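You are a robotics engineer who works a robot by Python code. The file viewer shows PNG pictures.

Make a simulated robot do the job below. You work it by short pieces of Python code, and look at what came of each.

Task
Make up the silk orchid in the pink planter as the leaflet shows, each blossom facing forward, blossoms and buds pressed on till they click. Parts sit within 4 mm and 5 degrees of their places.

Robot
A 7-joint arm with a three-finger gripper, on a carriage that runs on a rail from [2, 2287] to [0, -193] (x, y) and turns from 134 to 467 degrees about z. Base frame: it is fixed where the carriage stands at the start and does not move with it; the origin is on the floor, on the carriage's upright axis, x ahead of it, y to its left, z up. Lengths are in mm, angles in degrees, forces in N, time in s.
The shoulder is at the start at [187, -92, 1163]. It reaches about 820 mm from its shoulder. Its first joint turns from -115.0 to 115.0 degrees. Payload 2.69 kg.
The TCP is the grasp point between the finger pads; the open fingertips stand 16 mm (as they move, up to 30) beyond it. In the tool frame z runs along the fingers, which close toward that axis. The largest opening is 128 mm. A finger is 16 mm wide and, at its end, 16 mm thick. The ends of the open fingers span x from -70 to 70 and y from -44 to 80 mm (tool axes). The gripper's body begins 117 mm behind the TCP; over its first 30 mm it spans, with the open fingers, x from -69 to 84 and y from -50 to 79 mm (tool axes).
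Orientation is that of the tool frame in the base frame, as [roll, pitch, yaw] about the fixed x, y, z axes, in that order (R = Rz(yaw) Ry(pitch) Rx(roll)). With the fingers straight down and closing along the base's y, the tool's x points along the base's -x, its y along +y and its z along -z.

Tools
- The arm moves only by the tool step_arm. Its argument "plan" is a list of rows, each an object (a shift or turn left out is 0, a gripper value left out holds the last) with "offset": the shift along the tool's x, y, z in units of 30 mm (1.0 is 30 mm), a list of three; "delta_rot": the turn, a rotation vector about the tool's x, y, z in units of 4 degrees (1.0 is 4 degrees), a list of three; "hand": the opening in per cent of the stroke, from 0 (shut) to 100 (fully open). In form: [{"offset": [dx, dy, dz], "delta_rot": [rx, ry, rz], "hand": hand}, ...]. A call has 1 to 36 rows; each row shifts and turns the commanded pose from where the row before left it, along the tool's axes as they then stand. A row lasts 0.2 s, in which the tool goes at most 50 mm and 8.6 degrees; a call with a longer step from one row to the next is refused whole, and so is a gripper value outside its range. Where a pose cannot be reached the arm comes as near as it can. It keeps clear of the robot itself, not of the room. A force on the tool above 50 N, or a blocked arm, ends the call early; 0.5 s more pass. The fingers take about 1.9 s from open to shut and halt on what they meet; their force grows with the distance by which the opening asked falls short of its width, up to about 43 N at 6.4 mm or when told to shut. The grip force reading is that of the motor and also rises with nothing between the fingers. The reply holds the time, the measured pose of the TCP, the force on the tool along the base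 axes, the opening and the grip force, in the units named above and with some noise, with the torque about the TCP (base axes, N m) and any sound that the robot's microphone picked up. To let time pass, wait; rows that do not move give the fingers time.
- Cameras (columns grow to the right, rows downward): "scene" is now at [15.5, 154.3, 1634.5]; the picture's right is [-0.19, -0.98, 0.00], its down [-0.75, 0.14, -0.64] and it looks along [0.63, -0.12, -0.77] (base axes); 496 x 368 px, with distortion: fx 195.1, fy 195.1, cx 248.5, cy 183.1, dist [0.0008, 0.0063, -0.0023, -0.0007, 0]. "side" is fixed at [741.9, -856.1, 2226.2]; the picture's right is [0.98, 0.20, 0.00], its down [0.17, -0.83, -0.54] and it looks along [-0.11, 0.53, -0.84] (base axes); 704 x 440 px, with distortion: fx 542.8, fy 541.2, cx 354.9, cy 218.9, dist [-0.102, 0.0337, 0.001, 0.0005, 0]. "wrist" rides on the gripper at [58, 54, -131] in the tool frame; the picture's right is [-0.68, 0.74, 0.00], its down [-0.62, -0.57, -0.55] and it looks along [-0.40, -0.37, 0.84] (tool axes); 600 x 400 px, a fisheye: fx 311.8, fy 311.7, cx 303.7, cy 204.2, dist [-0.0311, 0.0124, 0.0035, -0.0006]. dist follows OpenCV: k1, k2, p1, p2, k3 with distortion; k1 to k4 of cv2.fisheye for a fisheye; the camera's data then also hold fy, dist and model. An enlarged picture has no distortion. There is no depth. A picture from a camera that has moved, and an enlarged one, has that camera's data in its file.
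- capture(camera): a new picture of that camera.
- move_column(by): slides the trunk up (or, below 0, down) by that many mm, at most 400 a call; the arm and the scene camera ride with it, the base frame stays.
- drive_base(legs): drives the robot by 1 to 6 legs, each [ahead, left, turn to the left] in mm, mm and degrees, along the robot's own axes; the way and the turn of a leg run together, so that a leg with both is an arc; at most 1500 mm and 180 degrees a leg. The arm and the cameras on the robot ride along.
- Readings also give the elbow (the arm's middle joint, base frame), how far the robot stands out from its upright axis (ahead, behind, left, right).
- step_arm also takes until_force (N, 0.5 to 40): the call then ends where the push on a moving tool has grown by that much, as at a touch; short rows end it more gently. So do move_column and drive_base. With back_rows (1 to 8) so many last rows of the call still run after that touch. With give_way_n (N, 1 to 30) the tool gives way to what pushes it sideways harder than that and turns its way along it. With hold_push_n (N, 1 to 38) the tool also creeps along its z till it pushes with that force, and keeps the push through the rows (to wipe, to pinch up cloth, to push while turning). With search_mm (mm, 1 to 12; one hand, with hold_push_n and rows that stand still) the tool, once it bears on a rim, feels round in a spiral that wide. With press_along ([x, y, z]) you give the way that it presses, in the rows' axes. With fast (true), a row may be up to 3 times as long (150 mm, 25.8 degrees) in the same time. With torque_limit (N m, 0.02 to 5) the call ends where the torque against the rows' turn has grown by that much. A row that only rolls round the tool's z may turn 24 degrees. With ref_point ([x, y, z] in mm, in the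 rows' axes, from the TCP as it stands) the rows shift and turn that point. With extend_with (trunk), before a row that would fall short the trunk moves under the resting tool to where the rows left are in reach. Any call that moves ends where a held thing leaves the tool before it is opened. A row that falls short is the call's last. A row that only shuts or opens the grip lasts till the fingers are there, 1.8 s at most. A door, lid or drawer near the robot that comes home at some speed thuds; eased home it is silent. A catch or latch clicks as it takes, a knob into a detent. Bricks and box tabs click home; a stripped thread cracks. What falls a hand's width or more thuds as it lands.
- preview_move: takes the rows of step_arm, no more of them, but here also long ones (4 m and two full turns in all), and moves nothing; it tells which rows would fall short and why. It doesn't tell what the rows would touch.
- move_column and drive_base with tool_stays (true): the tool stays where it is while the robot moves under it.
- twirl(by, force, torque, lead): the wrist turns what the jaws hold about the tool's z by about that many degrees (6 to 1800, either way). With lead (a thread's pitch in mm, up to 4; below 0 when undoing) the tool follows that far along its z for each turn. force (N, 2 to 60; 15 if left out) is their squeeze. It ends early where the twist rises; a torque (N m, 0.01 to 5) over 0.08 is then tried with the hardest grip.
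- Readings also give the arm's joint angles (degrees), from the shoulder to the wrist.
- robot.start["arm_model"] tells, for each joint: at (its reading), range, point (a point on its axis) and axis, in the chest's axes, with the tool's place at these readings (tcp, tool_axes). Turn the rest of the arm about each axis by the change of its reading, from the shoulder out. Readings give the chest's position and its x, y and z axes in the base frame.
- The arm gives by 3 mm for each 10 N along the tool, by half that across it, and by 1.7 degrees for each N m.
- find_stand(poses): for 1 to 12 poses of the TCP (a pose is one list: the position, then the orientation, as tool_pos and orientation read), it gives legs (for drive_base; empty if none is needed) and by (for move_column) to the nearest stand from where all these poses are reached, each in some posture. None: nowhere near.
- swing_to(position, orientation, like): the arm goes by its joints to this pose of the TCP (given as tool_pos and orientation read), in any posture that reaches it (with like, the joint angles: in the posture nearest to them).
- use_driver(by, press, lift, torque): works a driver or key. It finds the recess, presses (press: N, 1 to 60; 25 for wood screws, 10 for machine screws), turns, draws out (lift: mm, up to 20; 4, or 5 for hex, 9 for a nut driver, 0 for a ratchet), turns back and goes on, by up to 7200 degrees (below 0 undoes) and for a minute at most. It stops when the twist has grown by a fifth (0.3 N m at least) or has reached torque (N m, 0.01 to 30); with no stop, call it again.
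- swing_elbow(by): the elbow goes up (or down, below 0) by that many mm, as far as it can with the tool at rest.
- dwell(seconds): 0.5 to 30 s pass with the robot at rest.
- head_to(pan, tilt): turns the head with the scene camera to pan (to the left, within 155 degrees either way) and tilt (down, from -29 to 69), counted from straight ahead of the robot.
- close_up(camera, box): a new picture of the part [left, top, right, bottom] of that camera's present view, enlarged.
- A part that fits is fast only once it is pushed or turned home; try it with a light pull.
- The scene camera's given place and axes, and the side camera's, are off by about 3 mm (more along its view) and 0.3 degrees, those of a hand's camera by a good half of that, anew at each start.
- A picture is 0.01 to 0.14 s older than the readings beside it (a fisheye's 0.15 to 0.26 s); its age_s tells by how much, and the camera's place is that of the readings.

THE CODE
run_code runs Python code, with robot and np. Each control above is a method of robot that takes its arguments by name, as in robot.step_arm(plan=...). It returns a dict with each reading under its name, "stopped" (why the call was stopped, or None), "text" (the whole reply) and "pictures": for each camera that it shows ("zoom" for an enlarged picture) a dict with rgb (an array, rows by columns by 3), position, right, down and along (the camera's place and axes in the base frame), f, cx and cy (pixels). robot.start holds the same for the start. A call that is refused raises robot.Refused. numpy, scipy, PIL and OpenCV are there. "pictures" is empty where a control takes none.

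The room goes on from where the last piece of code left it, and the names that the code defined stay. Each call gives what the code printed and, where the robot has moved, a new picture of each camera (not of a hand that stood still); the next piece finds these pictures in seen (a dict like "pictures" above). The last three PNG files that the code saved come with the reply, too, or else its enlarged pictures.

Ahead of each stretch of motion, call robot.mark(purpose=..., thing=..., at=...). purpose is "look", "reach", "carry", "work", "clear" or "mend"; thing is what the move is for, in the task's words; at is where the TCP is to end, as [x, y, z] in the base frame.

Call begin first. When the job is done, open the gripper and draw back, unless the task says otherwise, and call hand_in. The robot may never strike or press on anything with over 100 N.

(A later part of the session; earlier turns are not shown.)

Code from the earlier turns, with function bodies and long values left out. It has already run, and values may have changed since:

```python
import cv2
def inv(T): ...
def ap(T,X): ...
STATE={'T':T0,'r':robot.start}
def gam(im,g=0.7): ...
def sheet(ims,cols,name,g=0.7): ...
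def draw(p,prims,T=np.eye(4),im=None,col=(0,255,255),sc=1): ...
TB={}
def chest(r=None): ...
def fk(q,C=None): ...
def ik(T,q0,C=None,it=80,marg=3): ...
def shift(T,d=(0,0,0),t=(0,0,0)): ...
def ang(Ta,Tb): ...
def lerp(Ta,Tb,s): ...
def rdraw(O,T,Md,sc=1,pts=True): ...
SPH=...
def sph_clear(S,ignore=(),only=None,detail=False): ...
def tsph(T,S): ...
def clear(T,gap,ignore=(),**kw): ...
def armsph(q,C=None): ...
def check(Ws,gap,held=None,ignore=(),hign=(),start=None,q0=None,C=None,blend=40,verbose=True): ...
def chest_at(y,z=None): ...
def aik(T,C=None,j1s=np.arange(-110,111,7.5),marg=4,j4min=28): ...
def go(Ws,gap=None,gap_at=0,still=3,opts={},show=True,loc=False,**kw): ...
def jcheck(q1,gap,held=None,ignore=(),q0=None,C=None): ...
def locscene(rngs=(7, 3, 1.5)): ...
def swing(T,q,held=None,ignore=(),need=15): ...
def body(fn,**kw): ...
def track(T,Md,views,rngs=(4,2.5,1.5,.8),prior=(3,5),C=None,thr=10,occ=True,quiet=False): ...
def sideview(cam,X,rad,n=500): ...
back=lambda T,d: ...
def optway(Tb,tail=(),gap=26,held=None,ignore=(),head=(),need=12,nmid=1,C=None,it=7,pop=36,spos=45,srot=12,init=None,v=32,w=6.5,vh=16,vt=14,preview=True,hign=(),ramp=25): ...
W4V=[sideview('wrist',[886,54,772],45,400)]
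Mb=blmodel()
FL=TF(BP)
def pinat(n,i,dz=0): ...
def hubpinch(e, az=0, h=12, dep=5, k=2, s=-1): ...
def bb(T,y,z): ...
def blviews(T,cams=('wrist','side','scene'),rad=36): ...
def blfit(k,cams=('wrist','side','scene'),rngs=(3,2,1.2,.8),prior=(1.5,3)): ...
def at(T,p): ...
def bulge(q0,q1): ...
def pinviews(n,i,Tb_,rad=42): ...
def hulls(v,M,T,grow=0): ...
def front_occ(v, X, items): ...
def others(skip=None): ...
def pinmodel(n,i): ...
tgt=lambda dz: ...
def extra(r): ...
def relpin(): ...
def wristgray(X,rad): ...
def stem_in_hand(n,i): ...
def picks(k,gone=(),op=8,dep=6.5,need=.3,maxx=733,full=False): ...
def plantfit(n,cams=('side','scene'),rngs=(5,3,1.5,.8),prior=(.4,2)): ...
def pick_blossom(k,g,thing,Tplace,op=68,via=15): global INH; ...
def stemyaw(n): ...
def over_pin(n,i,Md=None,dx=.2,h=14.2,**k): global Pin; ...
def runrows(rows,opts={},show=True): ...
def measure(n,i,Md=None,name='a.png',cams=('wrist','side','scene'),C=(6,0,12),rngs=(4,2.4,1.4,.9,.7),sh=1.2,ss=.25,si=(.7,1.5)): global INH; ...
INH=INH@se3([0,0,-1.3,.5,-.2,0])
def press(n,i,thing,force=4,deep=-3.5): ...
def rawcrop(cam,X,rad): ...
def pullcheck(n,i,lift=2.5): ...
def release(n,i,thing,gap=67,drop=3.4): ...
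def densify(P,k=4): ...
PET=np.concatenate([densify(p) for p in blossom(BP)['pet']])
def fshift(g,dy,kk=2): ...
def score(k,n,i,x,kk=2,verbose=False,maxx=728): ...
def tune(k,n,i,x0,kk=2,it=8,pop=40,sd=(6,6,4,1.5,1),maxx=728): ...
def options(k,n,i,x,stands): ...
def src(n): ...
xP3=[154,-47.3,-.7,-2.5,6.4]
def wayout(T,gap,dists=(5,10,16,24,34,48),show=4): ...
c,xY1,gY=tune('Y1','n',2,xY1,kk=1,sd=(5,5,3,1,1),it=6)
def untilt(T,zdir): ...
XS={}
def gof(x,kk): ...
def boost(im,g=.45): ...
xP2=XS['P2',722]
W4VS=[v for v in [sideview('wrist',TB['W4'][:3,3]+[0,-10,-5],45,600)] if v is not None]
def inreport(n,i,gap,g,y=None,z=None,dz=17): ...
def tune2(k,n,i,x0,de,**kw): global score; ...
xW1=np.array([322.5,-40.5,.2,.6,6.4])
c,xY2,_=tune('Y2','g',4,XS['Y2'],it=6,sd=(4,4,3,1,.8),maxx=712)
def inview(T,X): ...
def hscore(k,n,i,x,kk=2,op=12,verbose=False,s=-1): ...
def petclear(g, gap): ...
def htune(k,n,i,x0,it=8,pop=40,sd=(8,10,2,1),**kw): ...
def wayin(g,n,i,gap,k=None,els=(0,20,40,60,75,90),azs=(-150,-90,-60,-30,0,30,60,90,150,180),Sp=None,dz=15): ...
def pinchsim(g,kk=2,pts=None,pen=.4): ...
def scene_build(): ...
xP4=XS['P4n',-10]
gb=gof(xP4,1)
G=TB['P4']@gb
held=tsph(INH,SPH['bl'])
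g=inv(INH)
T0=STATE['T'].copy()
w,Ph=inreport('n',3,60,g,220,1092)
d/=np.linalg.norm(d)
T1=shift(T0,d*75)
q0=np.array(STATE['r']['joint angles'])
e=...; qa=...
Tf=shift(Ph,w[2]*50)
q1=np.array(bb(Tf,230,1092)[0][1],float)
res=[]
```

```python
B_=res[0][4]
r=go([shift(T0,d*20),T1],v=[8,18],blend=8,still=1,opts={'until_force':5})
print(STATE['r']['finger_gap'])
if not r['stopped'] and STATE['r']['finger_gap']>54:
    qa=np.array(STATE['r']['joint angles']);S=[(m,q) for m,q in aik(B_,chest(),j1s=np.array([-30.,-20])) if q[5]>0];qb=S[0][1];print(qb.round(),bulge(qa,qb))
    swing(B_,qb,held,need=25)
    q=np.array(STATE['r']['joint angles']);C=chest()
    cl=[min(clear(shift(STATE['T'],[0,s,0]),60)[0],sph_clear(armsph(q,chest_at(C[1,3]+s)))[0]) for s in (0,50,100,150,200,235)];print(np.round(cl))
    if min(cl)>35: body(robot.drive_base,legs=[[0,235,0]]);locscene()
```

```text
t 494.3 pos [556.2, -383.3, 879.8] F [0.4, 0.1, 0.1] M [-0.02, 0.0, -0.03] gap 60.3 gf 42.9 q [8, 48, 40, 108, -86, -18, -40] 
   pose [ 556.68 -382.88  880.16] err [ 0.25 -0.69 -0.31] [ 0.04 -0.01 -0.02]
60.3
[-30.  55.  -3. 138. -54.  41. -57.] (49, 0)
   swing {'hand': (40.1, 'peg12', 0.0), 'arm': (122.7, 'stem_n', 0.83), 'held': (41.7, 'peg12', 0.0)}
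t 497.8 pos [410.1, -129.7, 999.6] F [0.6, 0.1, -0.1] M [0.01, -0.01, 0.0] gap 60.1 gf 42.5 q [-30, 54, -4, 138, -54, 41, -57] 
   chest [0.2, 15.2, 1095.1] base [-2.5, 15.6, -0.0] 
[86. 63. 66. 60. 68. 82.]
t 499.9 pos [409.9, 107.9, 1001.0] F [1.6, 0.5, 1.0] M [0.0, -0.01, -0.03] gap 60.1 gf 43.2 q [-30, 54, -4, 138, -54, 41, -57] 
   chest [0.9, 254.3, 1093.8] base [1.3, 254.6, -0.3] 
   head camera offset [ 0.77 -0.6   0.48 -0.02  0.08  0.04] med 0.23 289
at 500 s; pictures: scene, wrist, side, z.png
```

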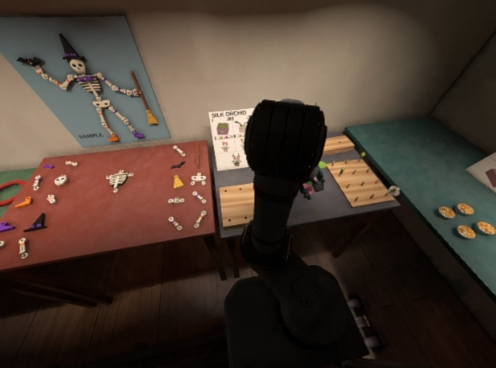

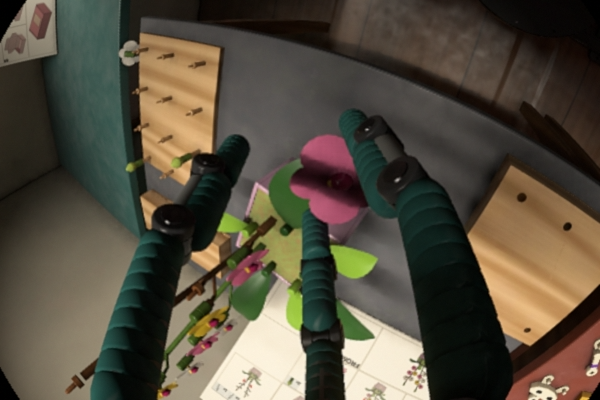

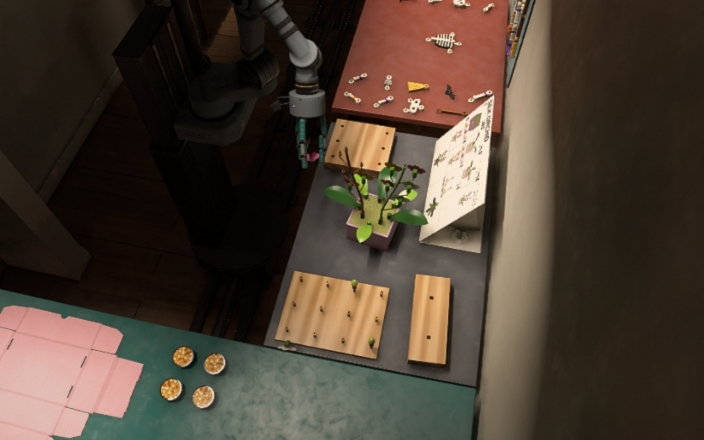

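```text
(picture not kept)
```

```python
Tf=shift(Ph,w[2]*45);Te=shift(Ph,w[2]*12)
W,args=optway(Tf,[Te],60,held,need=26,init=[at(lerp(STATE['T'],Tf,.55),[475,135,1060])],w=7,srot=5,spos=15,it=6)
check(W,60,held,blend=args['blend'])
args['v']=[28,24,12]
go(W,loc=True,**args)
Pin=measure('n',3)
```

```text
way 1 len 312 pen 0 ('stem_n', np.float64(25.5)) [[472.0, 112.0, 1050.0], [529.0, 112.0, 1096.0]]
  leg 0 {'hand': (36.0, 'stem_n', 0.99)}
  leg 1 {'hand': (29.6, 'stem_n', 1.61), 'held': (25.4, 'stem_n', 1.89)}
  leg 2 {'hand': (13.5, 'stem_n', 3.0), 'held': (10.2, 'stem_n', 3.0)}
  ik err 0.2 q [ -33.   32.   51.   85. -113.  125.  -28.]
t 503.3 pos [524.2, 87.7, 1075.3] F [0.02, 0.14, -0.08] M [0.0, 0.02, 0.02] gap 59.9 gf 43.1 q [-33, 31, 51, 85, -113, 125, -28] 
   seen: shift [ 0.31 -1.57  1.78] [0.36 0.2  0.01] sd [0.82 0.98 0.71] n 151 / 158 br:129 sr:22
   pose [ 524.86   85.3  1077.31] err [ 0.05 -1.62  1.64] [0.39 0.25 0.04]
   hand [ 0.89  2.07  0.91 -0.14 -0.17  0.08] in hand [ 0.63  0.17  0.23  0.89 -0.34 -0.62]
n foot-hole [ -0.14  -0.87 -36.4 ] rot err [-1.53 -0.76  1.29]
   pin alone [0.33 0.41 0.35] [0, 25, 18]
   hub - pin [ 7.5   2.63 24.26] rot [ 1.  -0.9 -0.5]
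at 503 s; pictures: scene, wrist, side, z.png, a.png
```

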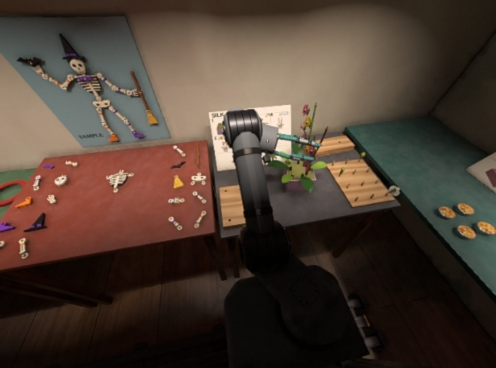

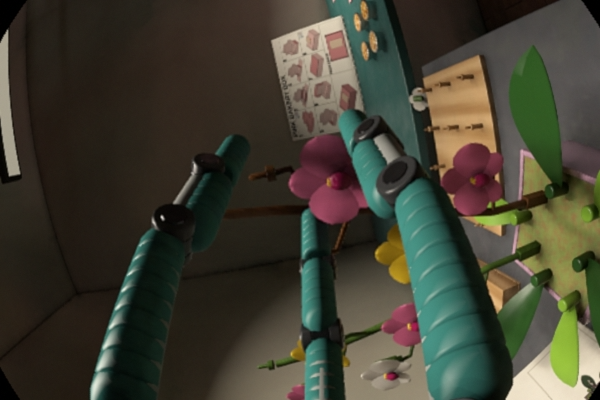

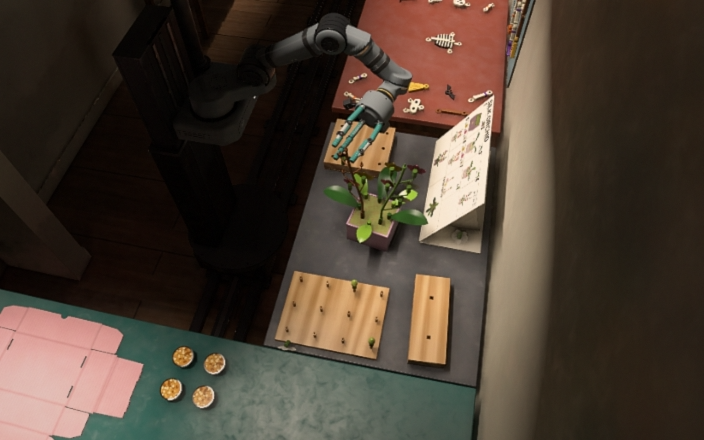

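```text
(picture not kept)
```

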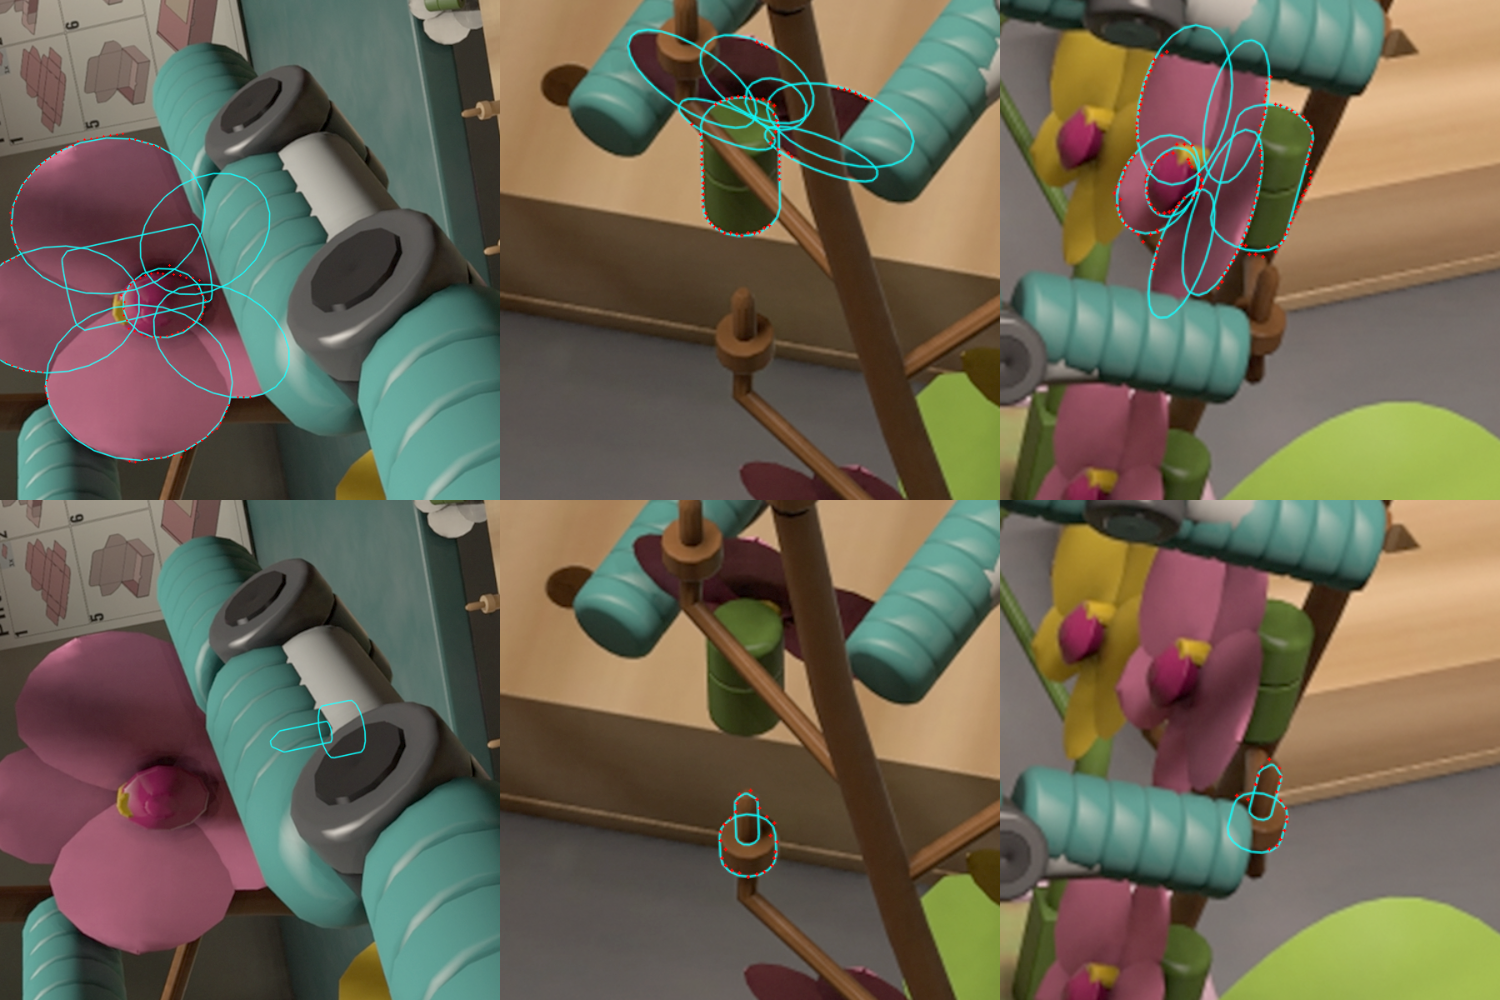

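```python
print([('%.1f %s'%clear(tgt(z),60)[:2]) for z in (17,15.7,14,10,5,0)])
over_pin('n',3,name='b.png')
Rel=inv(Pin)@STATE['T']@INH
if np.hypot(*Rel[:2,3])<1.5:
    ok=press('n',3,'pink blossom')
    if ok: pullcheck('n',3)
```

```text
['5.8 stem_n', '5.7 stem_n', '5.6 stem_n', '5.5 stem_n', '5.3 stem_n', '5.4 stem_n']
   hand [ 0.01  0.57  0.26 -0.05 -0.11  0.04] in hand [ 0.01  0.    0.    0.07 -0.09 -0.17]
n foot-hole [ -0.14  -0.96 -36.31] rot err [-1.55 -0.77  1.44]
   pin alone [0.36 0.49 0.26] [0, 19, 8]
   hub - pin [ 0.26  0.29 13.67] rot [-0.  -0.2  0.5]
   pin now - before [-0.07 -0.13 -0.01]
t 508.9 pos [525.7, 79.3, 1050.2] F [-0.7, 1.1, 2.5] M [0.07, 0.05, -0.01] gap 59.9 gf 42.7 q [-33, 32, 54, 86, -112, 122, -20] {'heard': 'snap'}
STOPPED stopped in row 15: the force on the tool changed by as much as was ask
   hub - pin [-0.07 -0.08  1.18] rot [-0.   0.  -0.1]
   heard ['snap']
t 510.6 pos [525.9, 79.0, 1051.2] F [-0.11, -0.07, -0.69] M [0.1, 0.04, -0.01] gap 59.9 gf 42.4 q [-33, 32, 54, 87, -112, 122, -20] 
   pull ['mean force: [-0.11, -0.07, -0.69]']
at 511 s; pictures: scene, wrist, side, b.png, z.png, a.png
```

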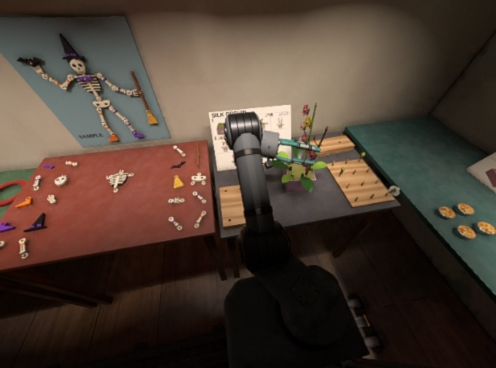

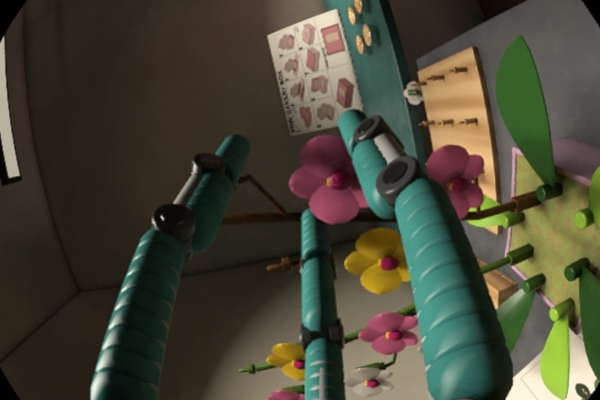

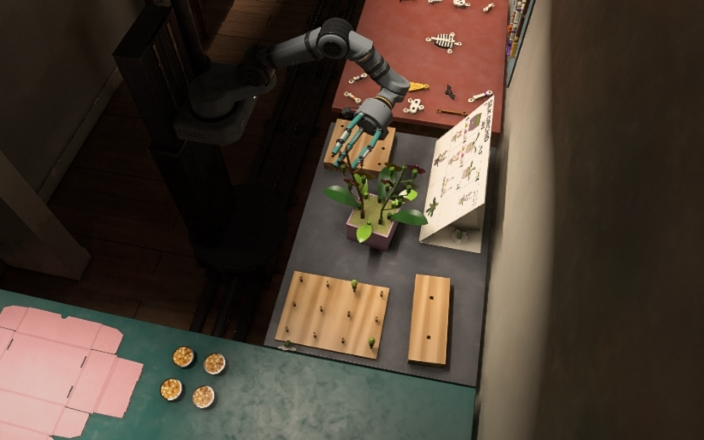

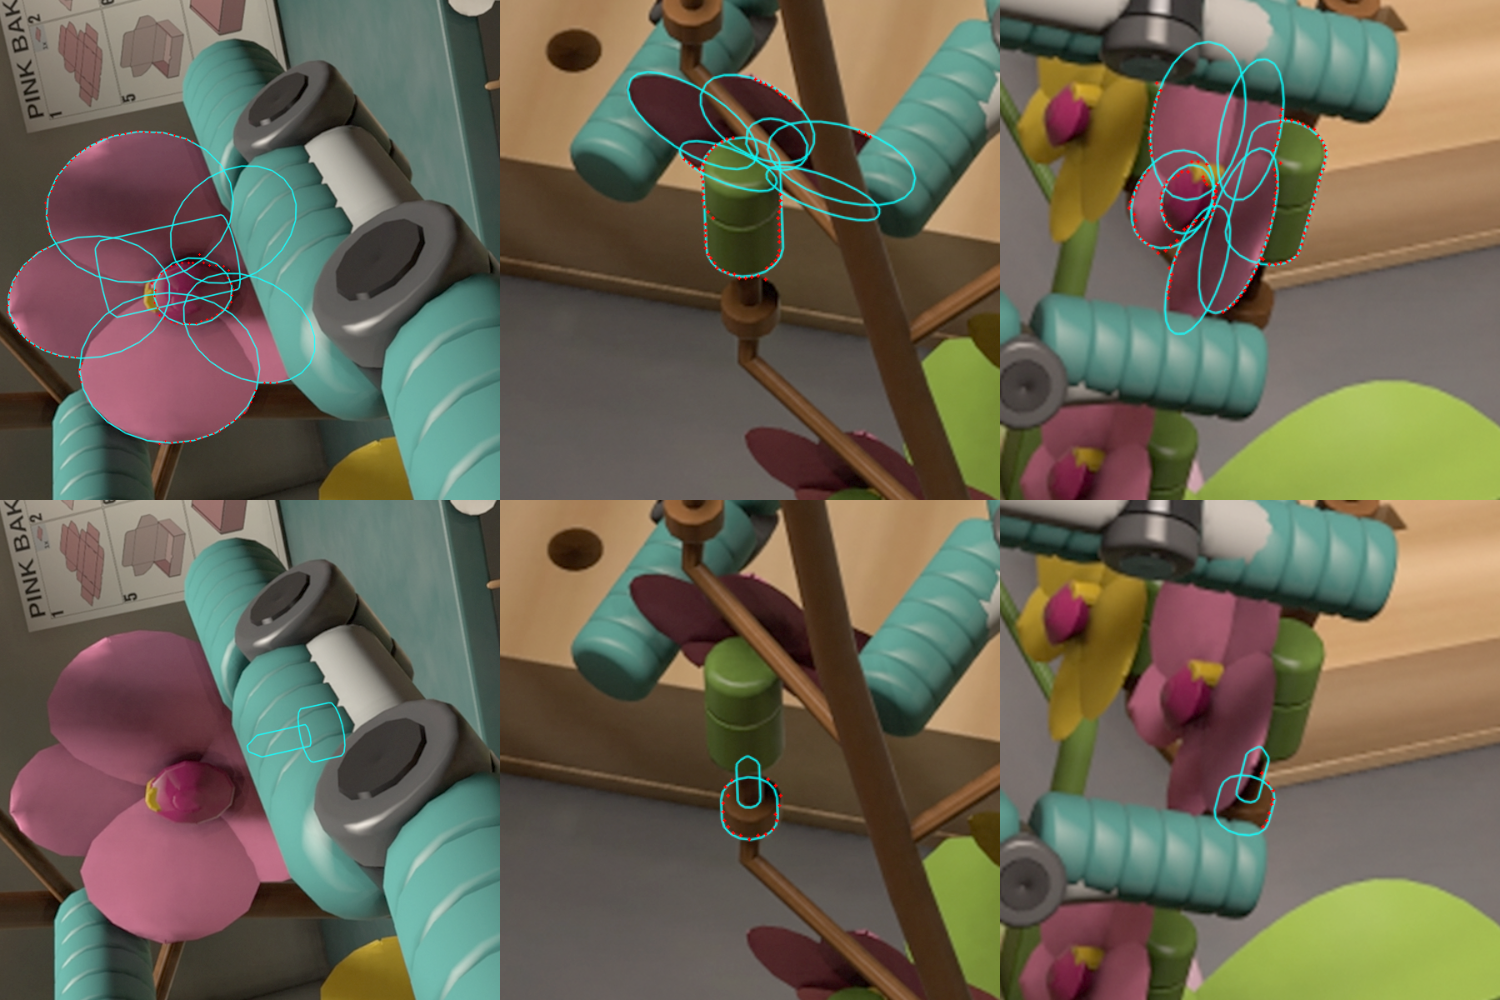

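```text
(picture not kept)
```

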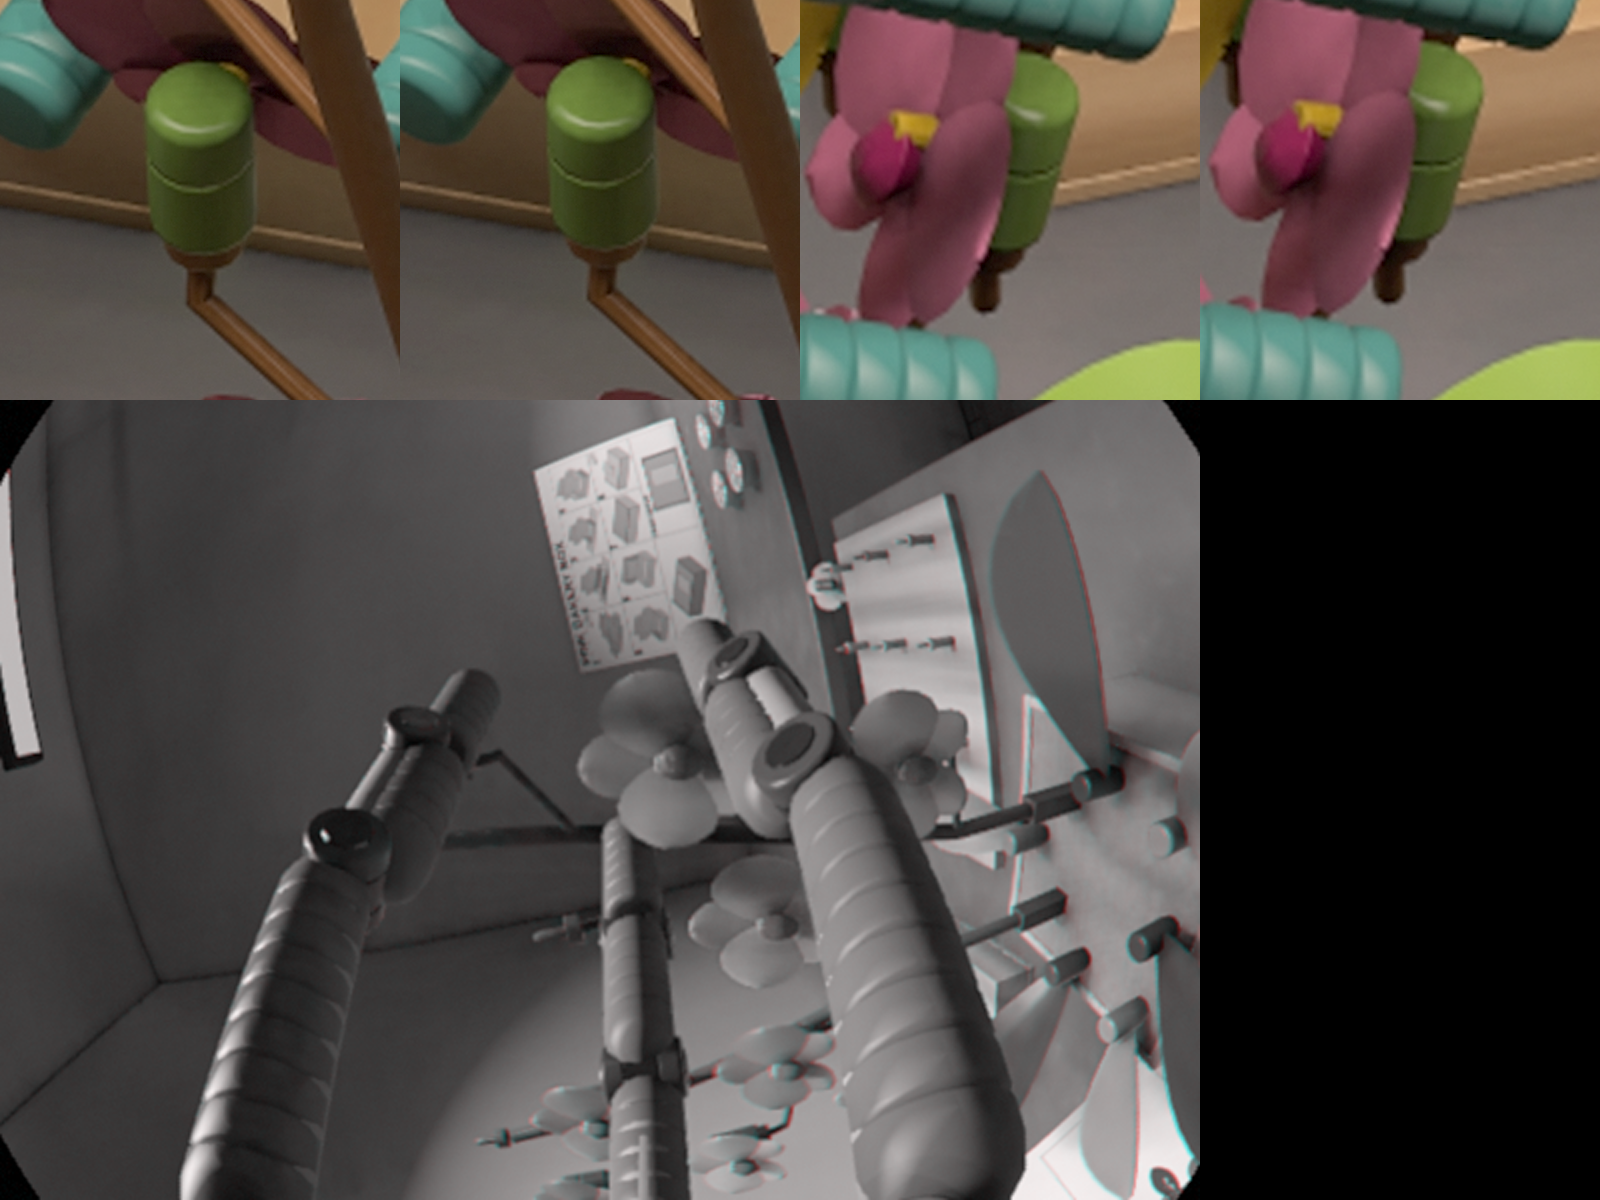

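```python
release('n',3,'pink blossom',gap=67,drop=2.6)
print(clear(STATE['T'],67,detail=True))
dout=wayout(STATE['T'],67)
from scipy.spatial import ConvexHull
Pf=ap(inv(FL),PET);hu=ConvexHull(Pf[:,1:]);V=Pf[hu.vertices];HP=ap(FL,np.concatenate([np.linspace(a,b,max(2,int(np.linalg.norm(a-b)*2))) for a,b in zip(V,np.roll(V,-1,0))]))
t_=np.linspace(0,2*np.pi,300);DP=ap(FL,np.c_[0*t_-.5,25.2*np.cos(t_),25.2*np.sin(t_)])
for nm,x_,gp in (('P3',xP3,57.3),('Y1',xY1,59.2),('P2',xP2,60.1),('W1',xW1,58.4),('Y2',xY2,56.8),('P4',xP4,60.7),('W3',XS['W3r5'],0)):
    g_=gof(x_,2);print(nm,gp,[pinchsim(g_,2,p)['gap'] for p in (PET,HP,DP)],np.round(x_,1))
```

```text
t 511.6 pos [525.6, 80.1, 1050.6] F [-0.4, -0.9, 1.8] M [0.02, 0.03, -0.03] gap 59.9 gf 42.8 q [-33, 32, 54, 87, -112, 122, -20] 
t 512.5 pos [525.9, 79.1, 1049.3] F [-0.3, 0.02, 1.01] M [-0.01, -0.01, 0.01] gap 67.2 gf 0.1 q [-33, 32, 54, 87, -112, 122, -20] 
{'stem_n': 3.3, 'n2': 14.9, 'n3': 3.3}
    3.7 [ 0.41  0.88 -0.24] [ 4.3  4.7  6.5 11.6 19.5 31.3]
    3.4 [ 0.43  0.73 -0.53] [ 4.4  4.4  5.2  6.8 12.6 17.6]
    3.3 [0.34 0.94 0.11] [ 3.8  5.3  7.9 13.8 22.6 35.8]
    3.2 [ 0.58  0.73 -0.35] [ 3.7  5.1  7.3  8.4 14.7 21.5]
P3 57.3 [np.float64(57.9), np.float64(58.0), np.float64(59.3)] [154.  -47.3  -0.7  -2.5   6.4]
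Y1 59.2 [np.float64(59.8), np.float64(59.6), np.float64(59.3)] [347.6  44.2   6.3   2.    6.8]
P2 60.1 [np.float64(59.7), np.float64(59.6), np.float64(59.3)] [ 9.1 15.5  6.3 -1.7  7.1]
W1 58.4 [np.float64(58.2), np.float64(58.2), np.float64(59.7)] [322.5 -40.5   0.2   0.6   6.4]
Y2 56.8 [np.float64(55.1), np.float64(55.3), np.float64(59.7)] [292.7 -36.7   0.6   0.2   7.3]
P4 60.7 [np.float64(56.5), np.float64(57.5), np.float64(59.5)] [ 28.6 -11.8  -5.6   0.2   5.9]
W3 0 [np.float64(59.6), np.float64(59.6), np.float64(59.1)] [345.4 115.5   1.3   3.3   7.2]
at 512 s; pictures: scene, wrist, side, z.png
```

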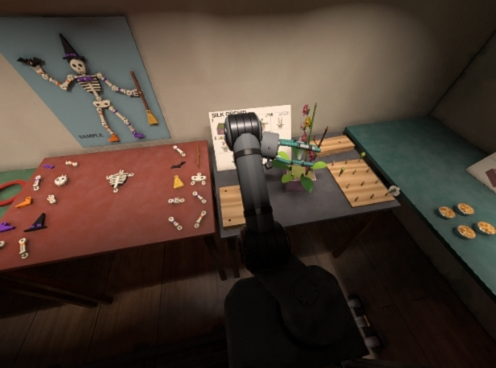

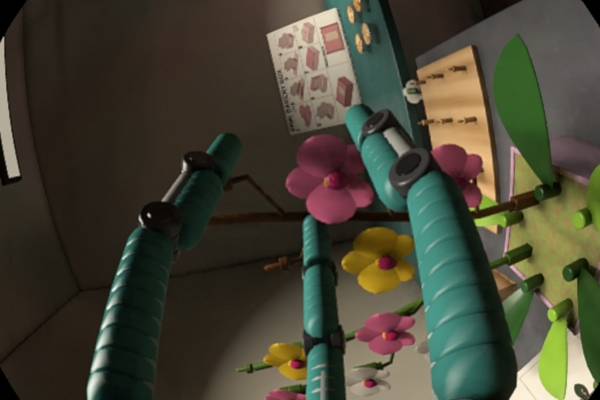

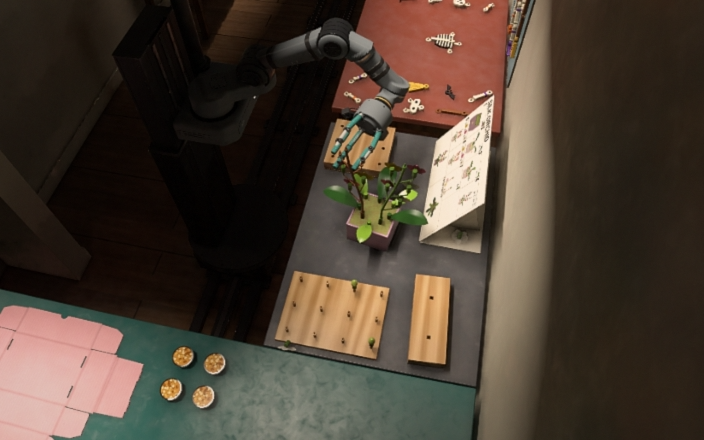

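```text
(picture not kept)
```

```python
ims=blfit('W3',cams=('side','scene'));sheet(ims,2,'a.png')
PET0=PET;PET=(HP[::2])
scene_build();R_=[]
for x0 in ([346,114,0,0,6.5],[348,118,2,2,7],[343,110,6,1,7],[168,-115,0,0,7]):
    c,x_,_=tune('W3','n',5,x0,it=10,pop=50,sd=(4,5,4,2,1));R_.append((c,x_));print(round(c,2),clear(TB['W3']@gof(x_,2),67,detail=True),clear(pinat('n',5)@gof(x_,2),67,detail=True))
```

```text
W3 moved [ 0.04  0.09 -0.19] [-0. -0. -0.]
    [346.6 117.7  -0.7   2.8   7.5] pick 1.3 place 2.4 {'gap': np.float64(59.4), 'slide': np.float64(0.4), 'angles': [20, 9], 'depth': [np.float64(8.0), np.float64(4.3)]} wrist [ 354. -403. 1068.] [ 539. -158. 1313.]
2.3 {'table': 1.5, 'teal': 1.3, 'br': 9.1, 'W3': 3.6, 'peg02': 4.5} {'stem_n': 7.0}
    [345.  117.3  -0.9   2.3   6.8] pick 1.1 place 3.1 {'gap': np.float64(58.6), 'slide': np.float64(0.4), 'angles': [16, 18], 'depth': [np.float64(6.2), np.float64(4.1)]} wrist [ 346. -403. 1066.] [ 547. -159. 1312.]
2.1 {'table': 1.1, 'teal': 1.3, 'br': 8.8, 'W3': 3.5, 'peg02': 4.9} {'stem_n': 7.2}
    [343.1 111.4   3.6   0.8   6.9] pick 1.4 place 2.4 {'gap': np.float64(57.4), 'slide': np.float64(1.0), 'angles': [31, 21], 'depth': [np.float64(5.7), np.float64(4.9)]} wrist [ 356. -435. 1067.] [ 540. -135. 1334.]
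2.41 {'table': 1.5, 'teal': 1.4, 'br': 6.7, 'W3': 3.5, 'peg02': 5.7} {'stem_n': 7.0}
    [ 171.7 -148.9    4.8   -8.1    7.7] pick -0.7 place -1.0 {'gap': np.float64(58.6), 'slide': np.float64(0.2), 'angles': [23, 14], 'depth': [np.float64(5.3), np.float64(10.1)]} wrist [ 371. -287. 1050.] [ 516. -220. 1215.]
-1.02 {'table': 3.1, 'teal': 1.4, 'br': 12.6, 'W3': 4.0} {'stem_n': 1.9}
at 512 s; pictures: a.png
```

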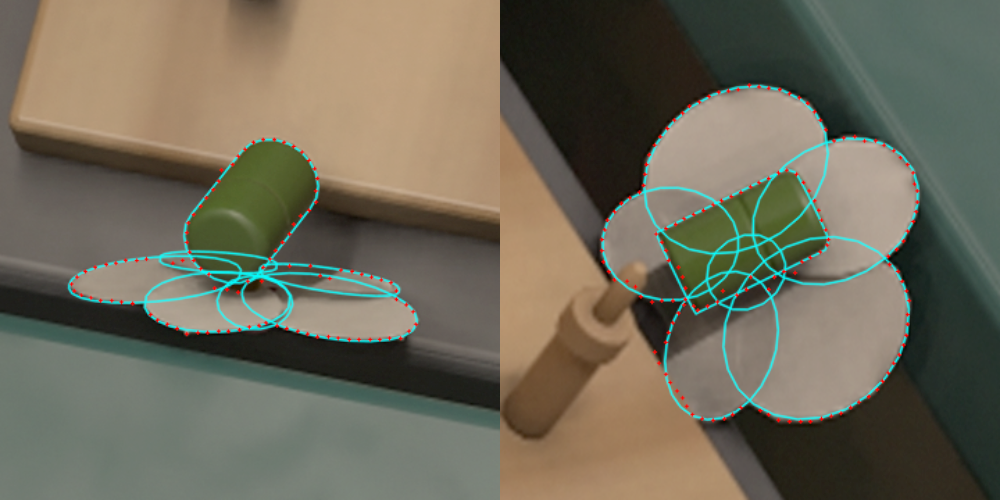

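```python
def hscore(k,n,i,x,kk=2,op=9,verbose=False,s=-1):
    e,az,h,dep=x;g,gap=hubpinch(e,az,h,dep,kk,s);G=TB[k]@g;Pl=pinat(n,i)@g
    c1=min(clear(G,gap+op,(k,))[:2],clear(G,gap,(k,))[:2],clear(back(G,15),gap+op,(k,))[:2],clear(back(G,35),gap+op,(k,))[:2])
    c2=min(clear(Pl,gap+7)[:2],clear(Pl,gap)[:2],clear(shift(Pl,[0,0,7]),gap)[:2],clear(shift(Pl,[0,0,15]),gap)[:2])
    cp=min(petclear(g,gap),petclear(g,gap+op))+1
    if verbose: print('   ',np.round(x,1),'gap',round(gap,1),'pick %.1f %s'%c1,'place %.1f %s'%c2,'petals %.1f'%cp,'wrist',ap(G,[0,0,-280]).round(),ap(Pl,[0,0,-280]).round())
    return min(c1[0],c2[0],cp*2+2,(dep-2)*1.6,(18.5-h)*1.5,(h-3)*1.5)
scene_build()
for s in (1,-1):
  for n,i,az in (('n',4,10),('n',5,-8)):
    c,x_=htune('W3',n,i,[-12 if s==1 else 30,az,10,4],s=s,it=10,sd=(6,6,2,.8));XS['W3h',s,i]=x_;print(s,n,i,round(c,2),wayin(hubpinch(*x_,2,s)[0],n,i,17.4)[:2])
```

```text
[-7.6 10.8 11.   3.3] gap 17.4 pick 7.6 br place 2.0 stem_n petals 0.1 wrist [ 374. -168.  979.] [ 581. -263. 1061.]
1 n 4 2.05 (np.float64(9.072202007426672), (75, -60))
    [-8.7 -5.8 15.8  3.5] gap 17.4 pick 2.6 peg02 place 2.5 stem_n petals 0.3 wrist [ 461. -166.  992.] [ 433. -241. 1078.]
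1 n 5 2.44 (np.float64(6.862043825973787), (40, 90))
    [28.4  0.4 12.   2.8] gap 17.4 pick 1.6 peg02 place 1.3 stem_n petals -0.3 wrist [ 415. -312. 1082.] [ 529. -224. 1231.]
-1 n 4 1.31 (np.float64(7.775861067476644), (60, -150))
    [29.8 -5.   4.4  3.1] gap 17.4 pick 1.8 br place 1.8 stem_n petals -0.1 wrist [ 441. -315. 1082.] [ 443. -205. 1248.]
-1 n 5 1.68 (np.float64(4.959386445597348), (60, 90))
at 512 s; pictures: none, as the robot has not moved
```

```python
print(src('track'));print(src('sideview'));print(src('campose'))
vs=[sideview('side',TB['W4'][:3,3]+[0,-10,-5],45,600),W4VS[-1]]+[v for v in W4V if v is not None]
for v in vs: print(v['cam'],v['position'],v['rgb'].shape,[k for k in v if k not in('rgb',)])
sheet([draw(v,[],im=gam(v['rgb'])) for v in vs],3,'a.png')
```

```text
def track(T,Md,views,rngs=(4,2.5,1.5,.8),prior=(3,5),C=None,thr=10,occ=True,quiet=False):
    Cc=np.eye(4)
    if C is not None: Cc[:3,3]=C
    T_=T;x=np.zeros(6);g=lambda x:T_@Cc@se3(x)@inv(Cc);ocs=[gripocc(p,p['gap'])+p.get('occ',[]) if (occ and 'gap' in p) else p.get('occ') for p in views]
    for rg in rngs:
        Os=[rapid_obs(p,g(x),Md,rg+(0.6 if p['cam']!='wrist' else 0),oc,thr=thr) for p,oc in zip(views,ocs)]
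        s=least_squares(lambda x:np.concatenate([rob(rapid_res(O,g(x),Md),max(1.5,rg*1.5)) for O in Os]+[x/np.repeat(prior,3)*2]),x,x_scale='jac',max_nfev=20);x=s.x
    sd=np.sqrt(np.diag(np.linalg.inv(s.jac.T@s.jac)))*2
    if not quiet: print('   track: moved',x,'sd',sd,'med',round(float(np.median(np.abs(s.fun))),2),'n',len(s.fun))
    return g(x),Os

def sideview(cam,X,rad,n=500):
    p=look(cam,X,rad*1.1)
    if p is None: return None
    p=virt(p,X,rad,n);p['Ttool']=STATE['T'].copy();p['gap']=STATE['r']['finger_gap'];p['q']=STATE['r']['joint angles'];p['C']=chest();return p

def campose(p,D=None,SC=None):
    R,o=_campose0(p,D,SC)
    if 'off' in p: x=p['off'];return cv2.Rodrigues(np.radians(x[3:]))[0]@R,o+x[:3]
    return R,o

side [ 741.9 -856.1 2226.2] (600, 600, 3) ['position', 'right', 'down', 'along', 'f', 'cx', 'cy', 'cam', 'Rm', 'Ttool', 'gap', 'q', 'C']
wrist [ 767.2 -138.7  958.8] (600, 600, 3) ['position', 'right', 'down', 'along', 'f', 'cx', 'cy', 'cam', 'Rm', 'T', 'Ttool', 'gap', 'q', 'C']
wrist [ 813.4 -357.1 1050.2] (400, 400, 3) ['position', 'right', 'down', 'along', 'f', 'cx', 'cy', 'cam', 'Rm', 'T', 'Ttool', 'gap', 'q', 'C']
at 512 s; pictures: a.png
```

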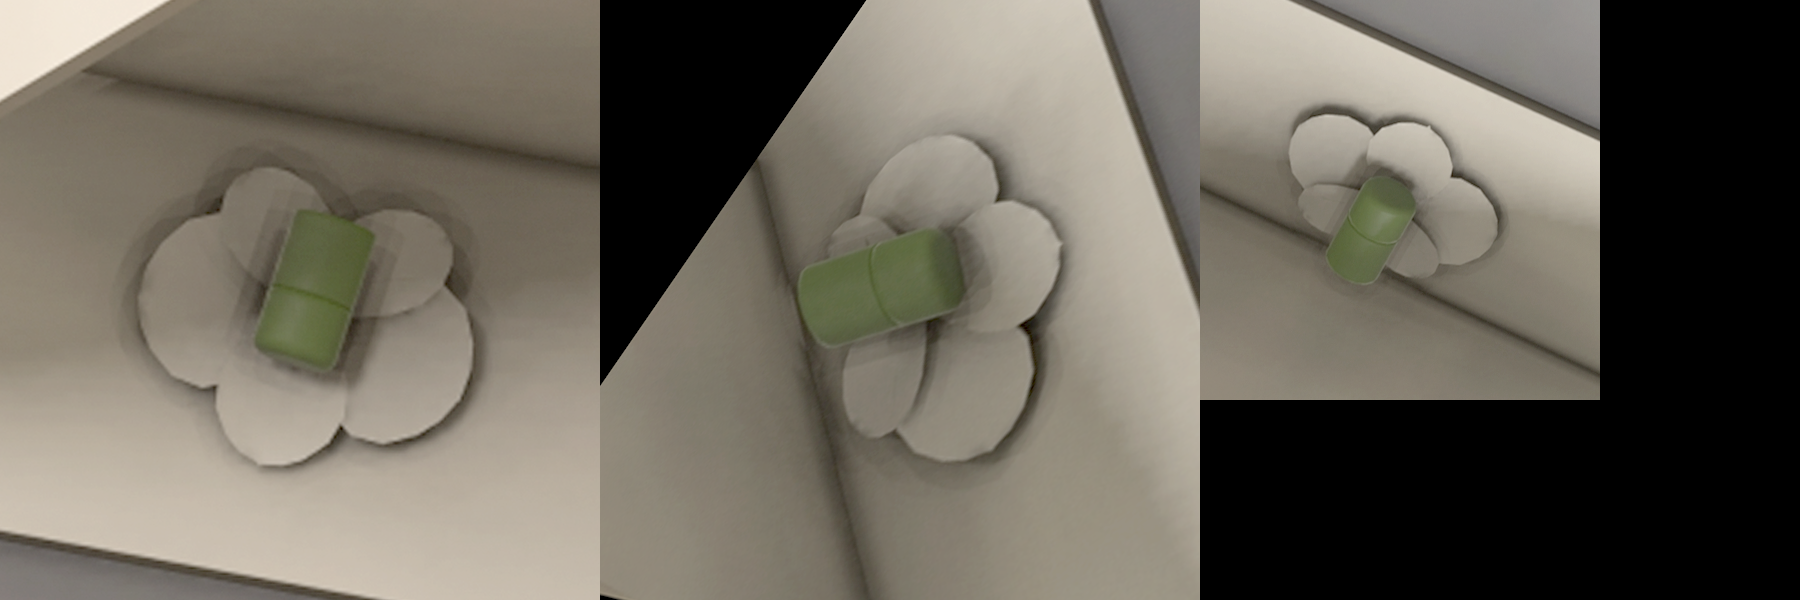

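```python
vs4=[dict(v) for v in vs]
for v in vs4: v.pop('gap',None)
T4,Os=track(TB['W4'],Mb,vs4,rngs=(5,3,2,1.2,.8),prior=(4,6),C=[6,0,12],thr=5)
print(T4.round(3),ap(T4,FL[:3,3]).round(1),(T4@FL)[:3,0].round(3))
sheet([cv2.resize(rdraw(O,T4,Mb),(600,600)) for O in Os],3,'a.png')
```

```text
track: moved [-0.64  2.46 -1.51  6.56  9.68  4.37] sd [0.14 0.06 0.09 0.21 0.23 0.2 ] med 0.95 n 401
[[  0.11   0.98  -0.15 890.25]
 [  0.41  -0.18  -0.9   64.05]
 [ -0.91   0.03  -0.42 784.43]
 [  0.     0.     0.     1.  ]] [889.4  56.8 770.8] [ 0.06  0.16 -0.99]
at 512 s; pictures: a.png
```

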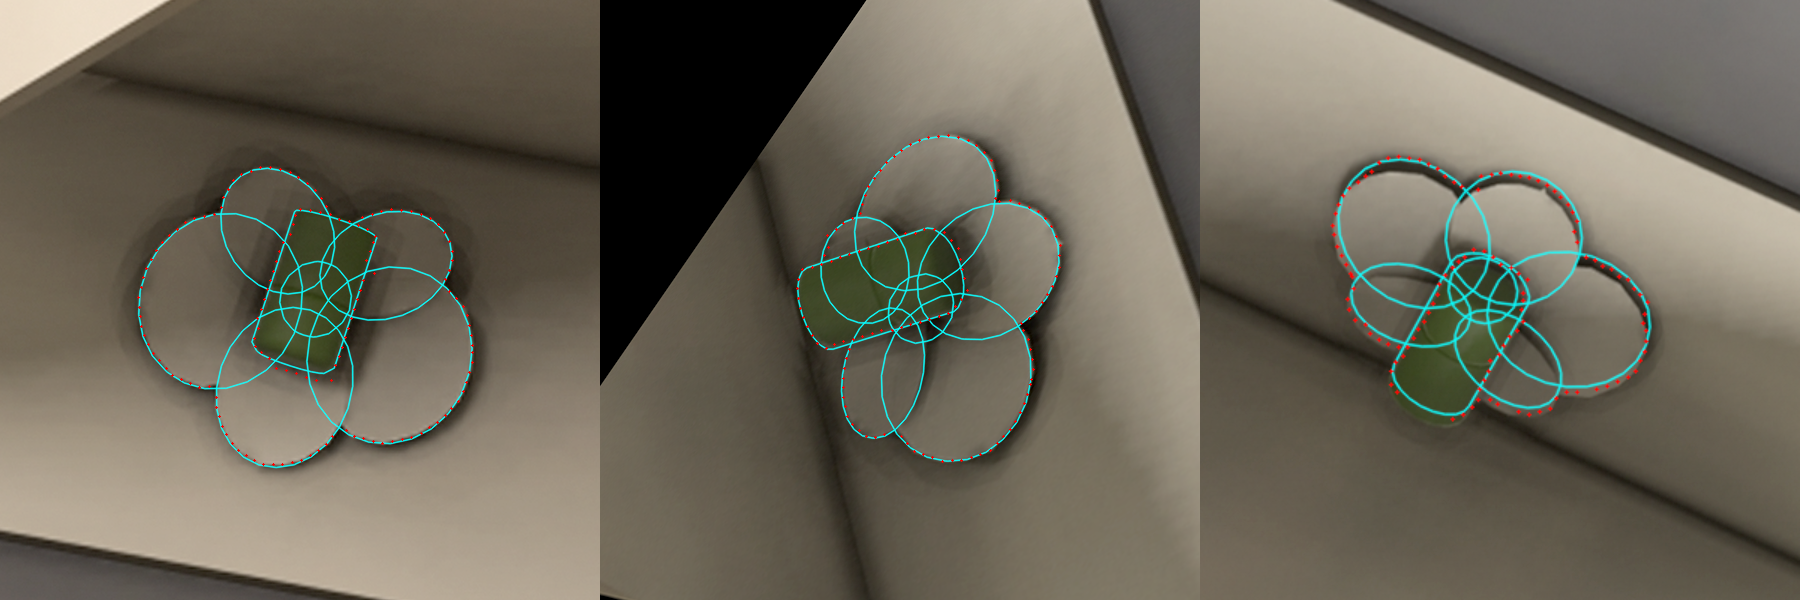

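```python
TB['W4']=T4;scene_build()
for j in robot.start['arm_model']['joints'] if isinstance(robot.start['arm_model'],dict) and 'joints' in robot.start['arm_model'] else []: print(j['range'])
rows=[]
for e in range(10,46,5):
    for az in range(12,31,3):
        for h in (4,7,10):
            g_,gp=hubpinch(e,az,h,3.3,2,-1);G=T4@g_;wr=ap(G,[0,0,-280])
            if wr[0]>756: continue
            cs=[]
            for kk in (0,1,2):
                Gk=T4@hubpinch(e,az,h,3.3,kk,-1)[0];cs.append(min(clear(back(Gk,s),27,('W4','tentfloor'))[:2] for s in (0,25)))
            c2=[min(clear(pinat('n',i,z)@g_,gp+(6 if z==0 else 0))[0] for z in (0,7,15)) for i in (4,5)]
            rows.append((e,az,h,wr.round(),[('%.0f %s'%c) for c in cs],round(clear(G,27,only=['tentfloor'])[0],1),round(petclear(g_,gp)+1,1),np.round(c2,1)))
for r in rows:
    if r[2]==7 and r[3][0]>715: print(*r)
```

```text
10 21 7 [ 746.  -78. 1015.] ['-10 leaflet', '-10 leaflet', '-10 leaflet'] 2.5 -1.5 [-3.3 -7. ]
10 24 7 [ 732.  -72. 1009.] ['-10 A', '-10 A', '-10 A'] 1.7 -2.3 [-3.3 -8.3]
10 27 7 [ 719.  -67. 1003.] ['-11 leaflet', '-11 leaflet', '-11 leaflet'] 0.9 -3.1 [-3.3 -9.9]
15 21 7 [ 744.  -99. 1000.] ['-10 leaflet', '-10 leaflet', '-10 leaflet'] 2.1 -1.7 [-1.5 -7.3]
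15 24 7 [731. -94. 994.] ['-12 A', '-10 leaflet', '-10 leaflet'] 1.3 -2.5 [-1.5 -8.6]
15 27 7 [718. -89. 988.] ['-17 A', '-11 leaflet', '-11 leaflet'] 0.5 -3.3 [ -1.5 -10.3]
20 21 7 [ 744. -120.  983.] ['-10 leaflet', '-10 leaflet', '-10 leaflet'] 1.8 -2.0 [ 0.1 -7.5]
20 24 7 [ 731. -115.  977.] ['-16 A', '-10 leaflet', '-10 leaflet'] 1.0 -2.7 [ 0.1 -9.1]
20 27 7 [ 718. -110.  971.] ['-21 A', '-11 leaflet', '-11 leaflet'] 0.2 -3.5 [  0.1 -10.2]
25 21 7 [ 744. -139.  965.] ['-16 A', '-8 leaflet', '-8 leaflet'] 1.4 -2.3 [ 1.8 -7.9]
25 24 7 [ 731. -135.  959.] ['-21 A', '-9 leaflet', '-9 leaflet'] 0.6 -3.0 [ 1.8 -9.1]
25 27 7 [ 719. -130.  953.] ['-18 A', '-10 leaflet', '-14 A'] -0.1 -3.7 [ 1.8 -9.5]
30 21 7 [ 746. -157.  945.] ['-20 A', '-1 leaflet', '-5 sr'] 1.1 -2.6 [ 3.5 -9.1]
30 24 7 [ 734. -153.  940.] ['-14 A', '-5 leaflet', '-8 sr'] 0.3 -3.3 [ 3.5 -8.7]
30 27 7 [ 722. -148.  934.] ['-18 A', '-7 leaflet', '-10 sr'] -0.4 -3.9 [ 3.5 -9.7]
35 21 7 [ 749. -173.  924.] ['-8 A', '3 table', '-21 sr'] 0.9 -2.8 [  4.9 -10.3]
35 24 7 [ 737. -169.  919.] ['-4 A', '2 leaflet', '-24 sr'] 0.1 -3.5 [ 4.9 -8.8]
35 27 7 [ 726. -164.  913.] ['-1 leaflet', '-1 leaflet', '-23 sr'] -0.7 -4.2 [ 4.9 -9. ]
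40 21 7 [ 752. -188.  902.] ['3 table', '-10 sr', '-33 sr'] 0.6 -3.1 [ 5.2 -8.8]
40 24 7 [ 741. -184.  897.] ['2 table', '-14 sr', '-31 sr'] -0.1 -3.7 [ 5.3 -7.8]
40 27 7 [ 731. -179.  892.] ['2 table', '-16 sr', '-28 sr'] -0.9 -4.4 [ 5.4 -7.7]
40 30 7 [ 721. -175.  886.] ['1 table', '-13 sr', '-26 sr'] -1.6 -4.9 [ 5.5 -7.8]
45 24 7 [ 747. -196.  874.] ['-6 sr', '-24 sr', '-27 sr'] -0.3 -4.0 [ 5.4 -9.4]
45 27 7 [ 737. -192.  869.] ['-9 sr', '-22 sr', '-26 table'] -1.1 -4.6 [ 5.5 -9.8]
45 30 7 [ 728. -188.  864.] ['-10 sr', '-19 sr', '-28 table'] -2.2 -4.9 [ 5.5 -9.9]
at 512 s; pictures: none, as the robot has not moved
```

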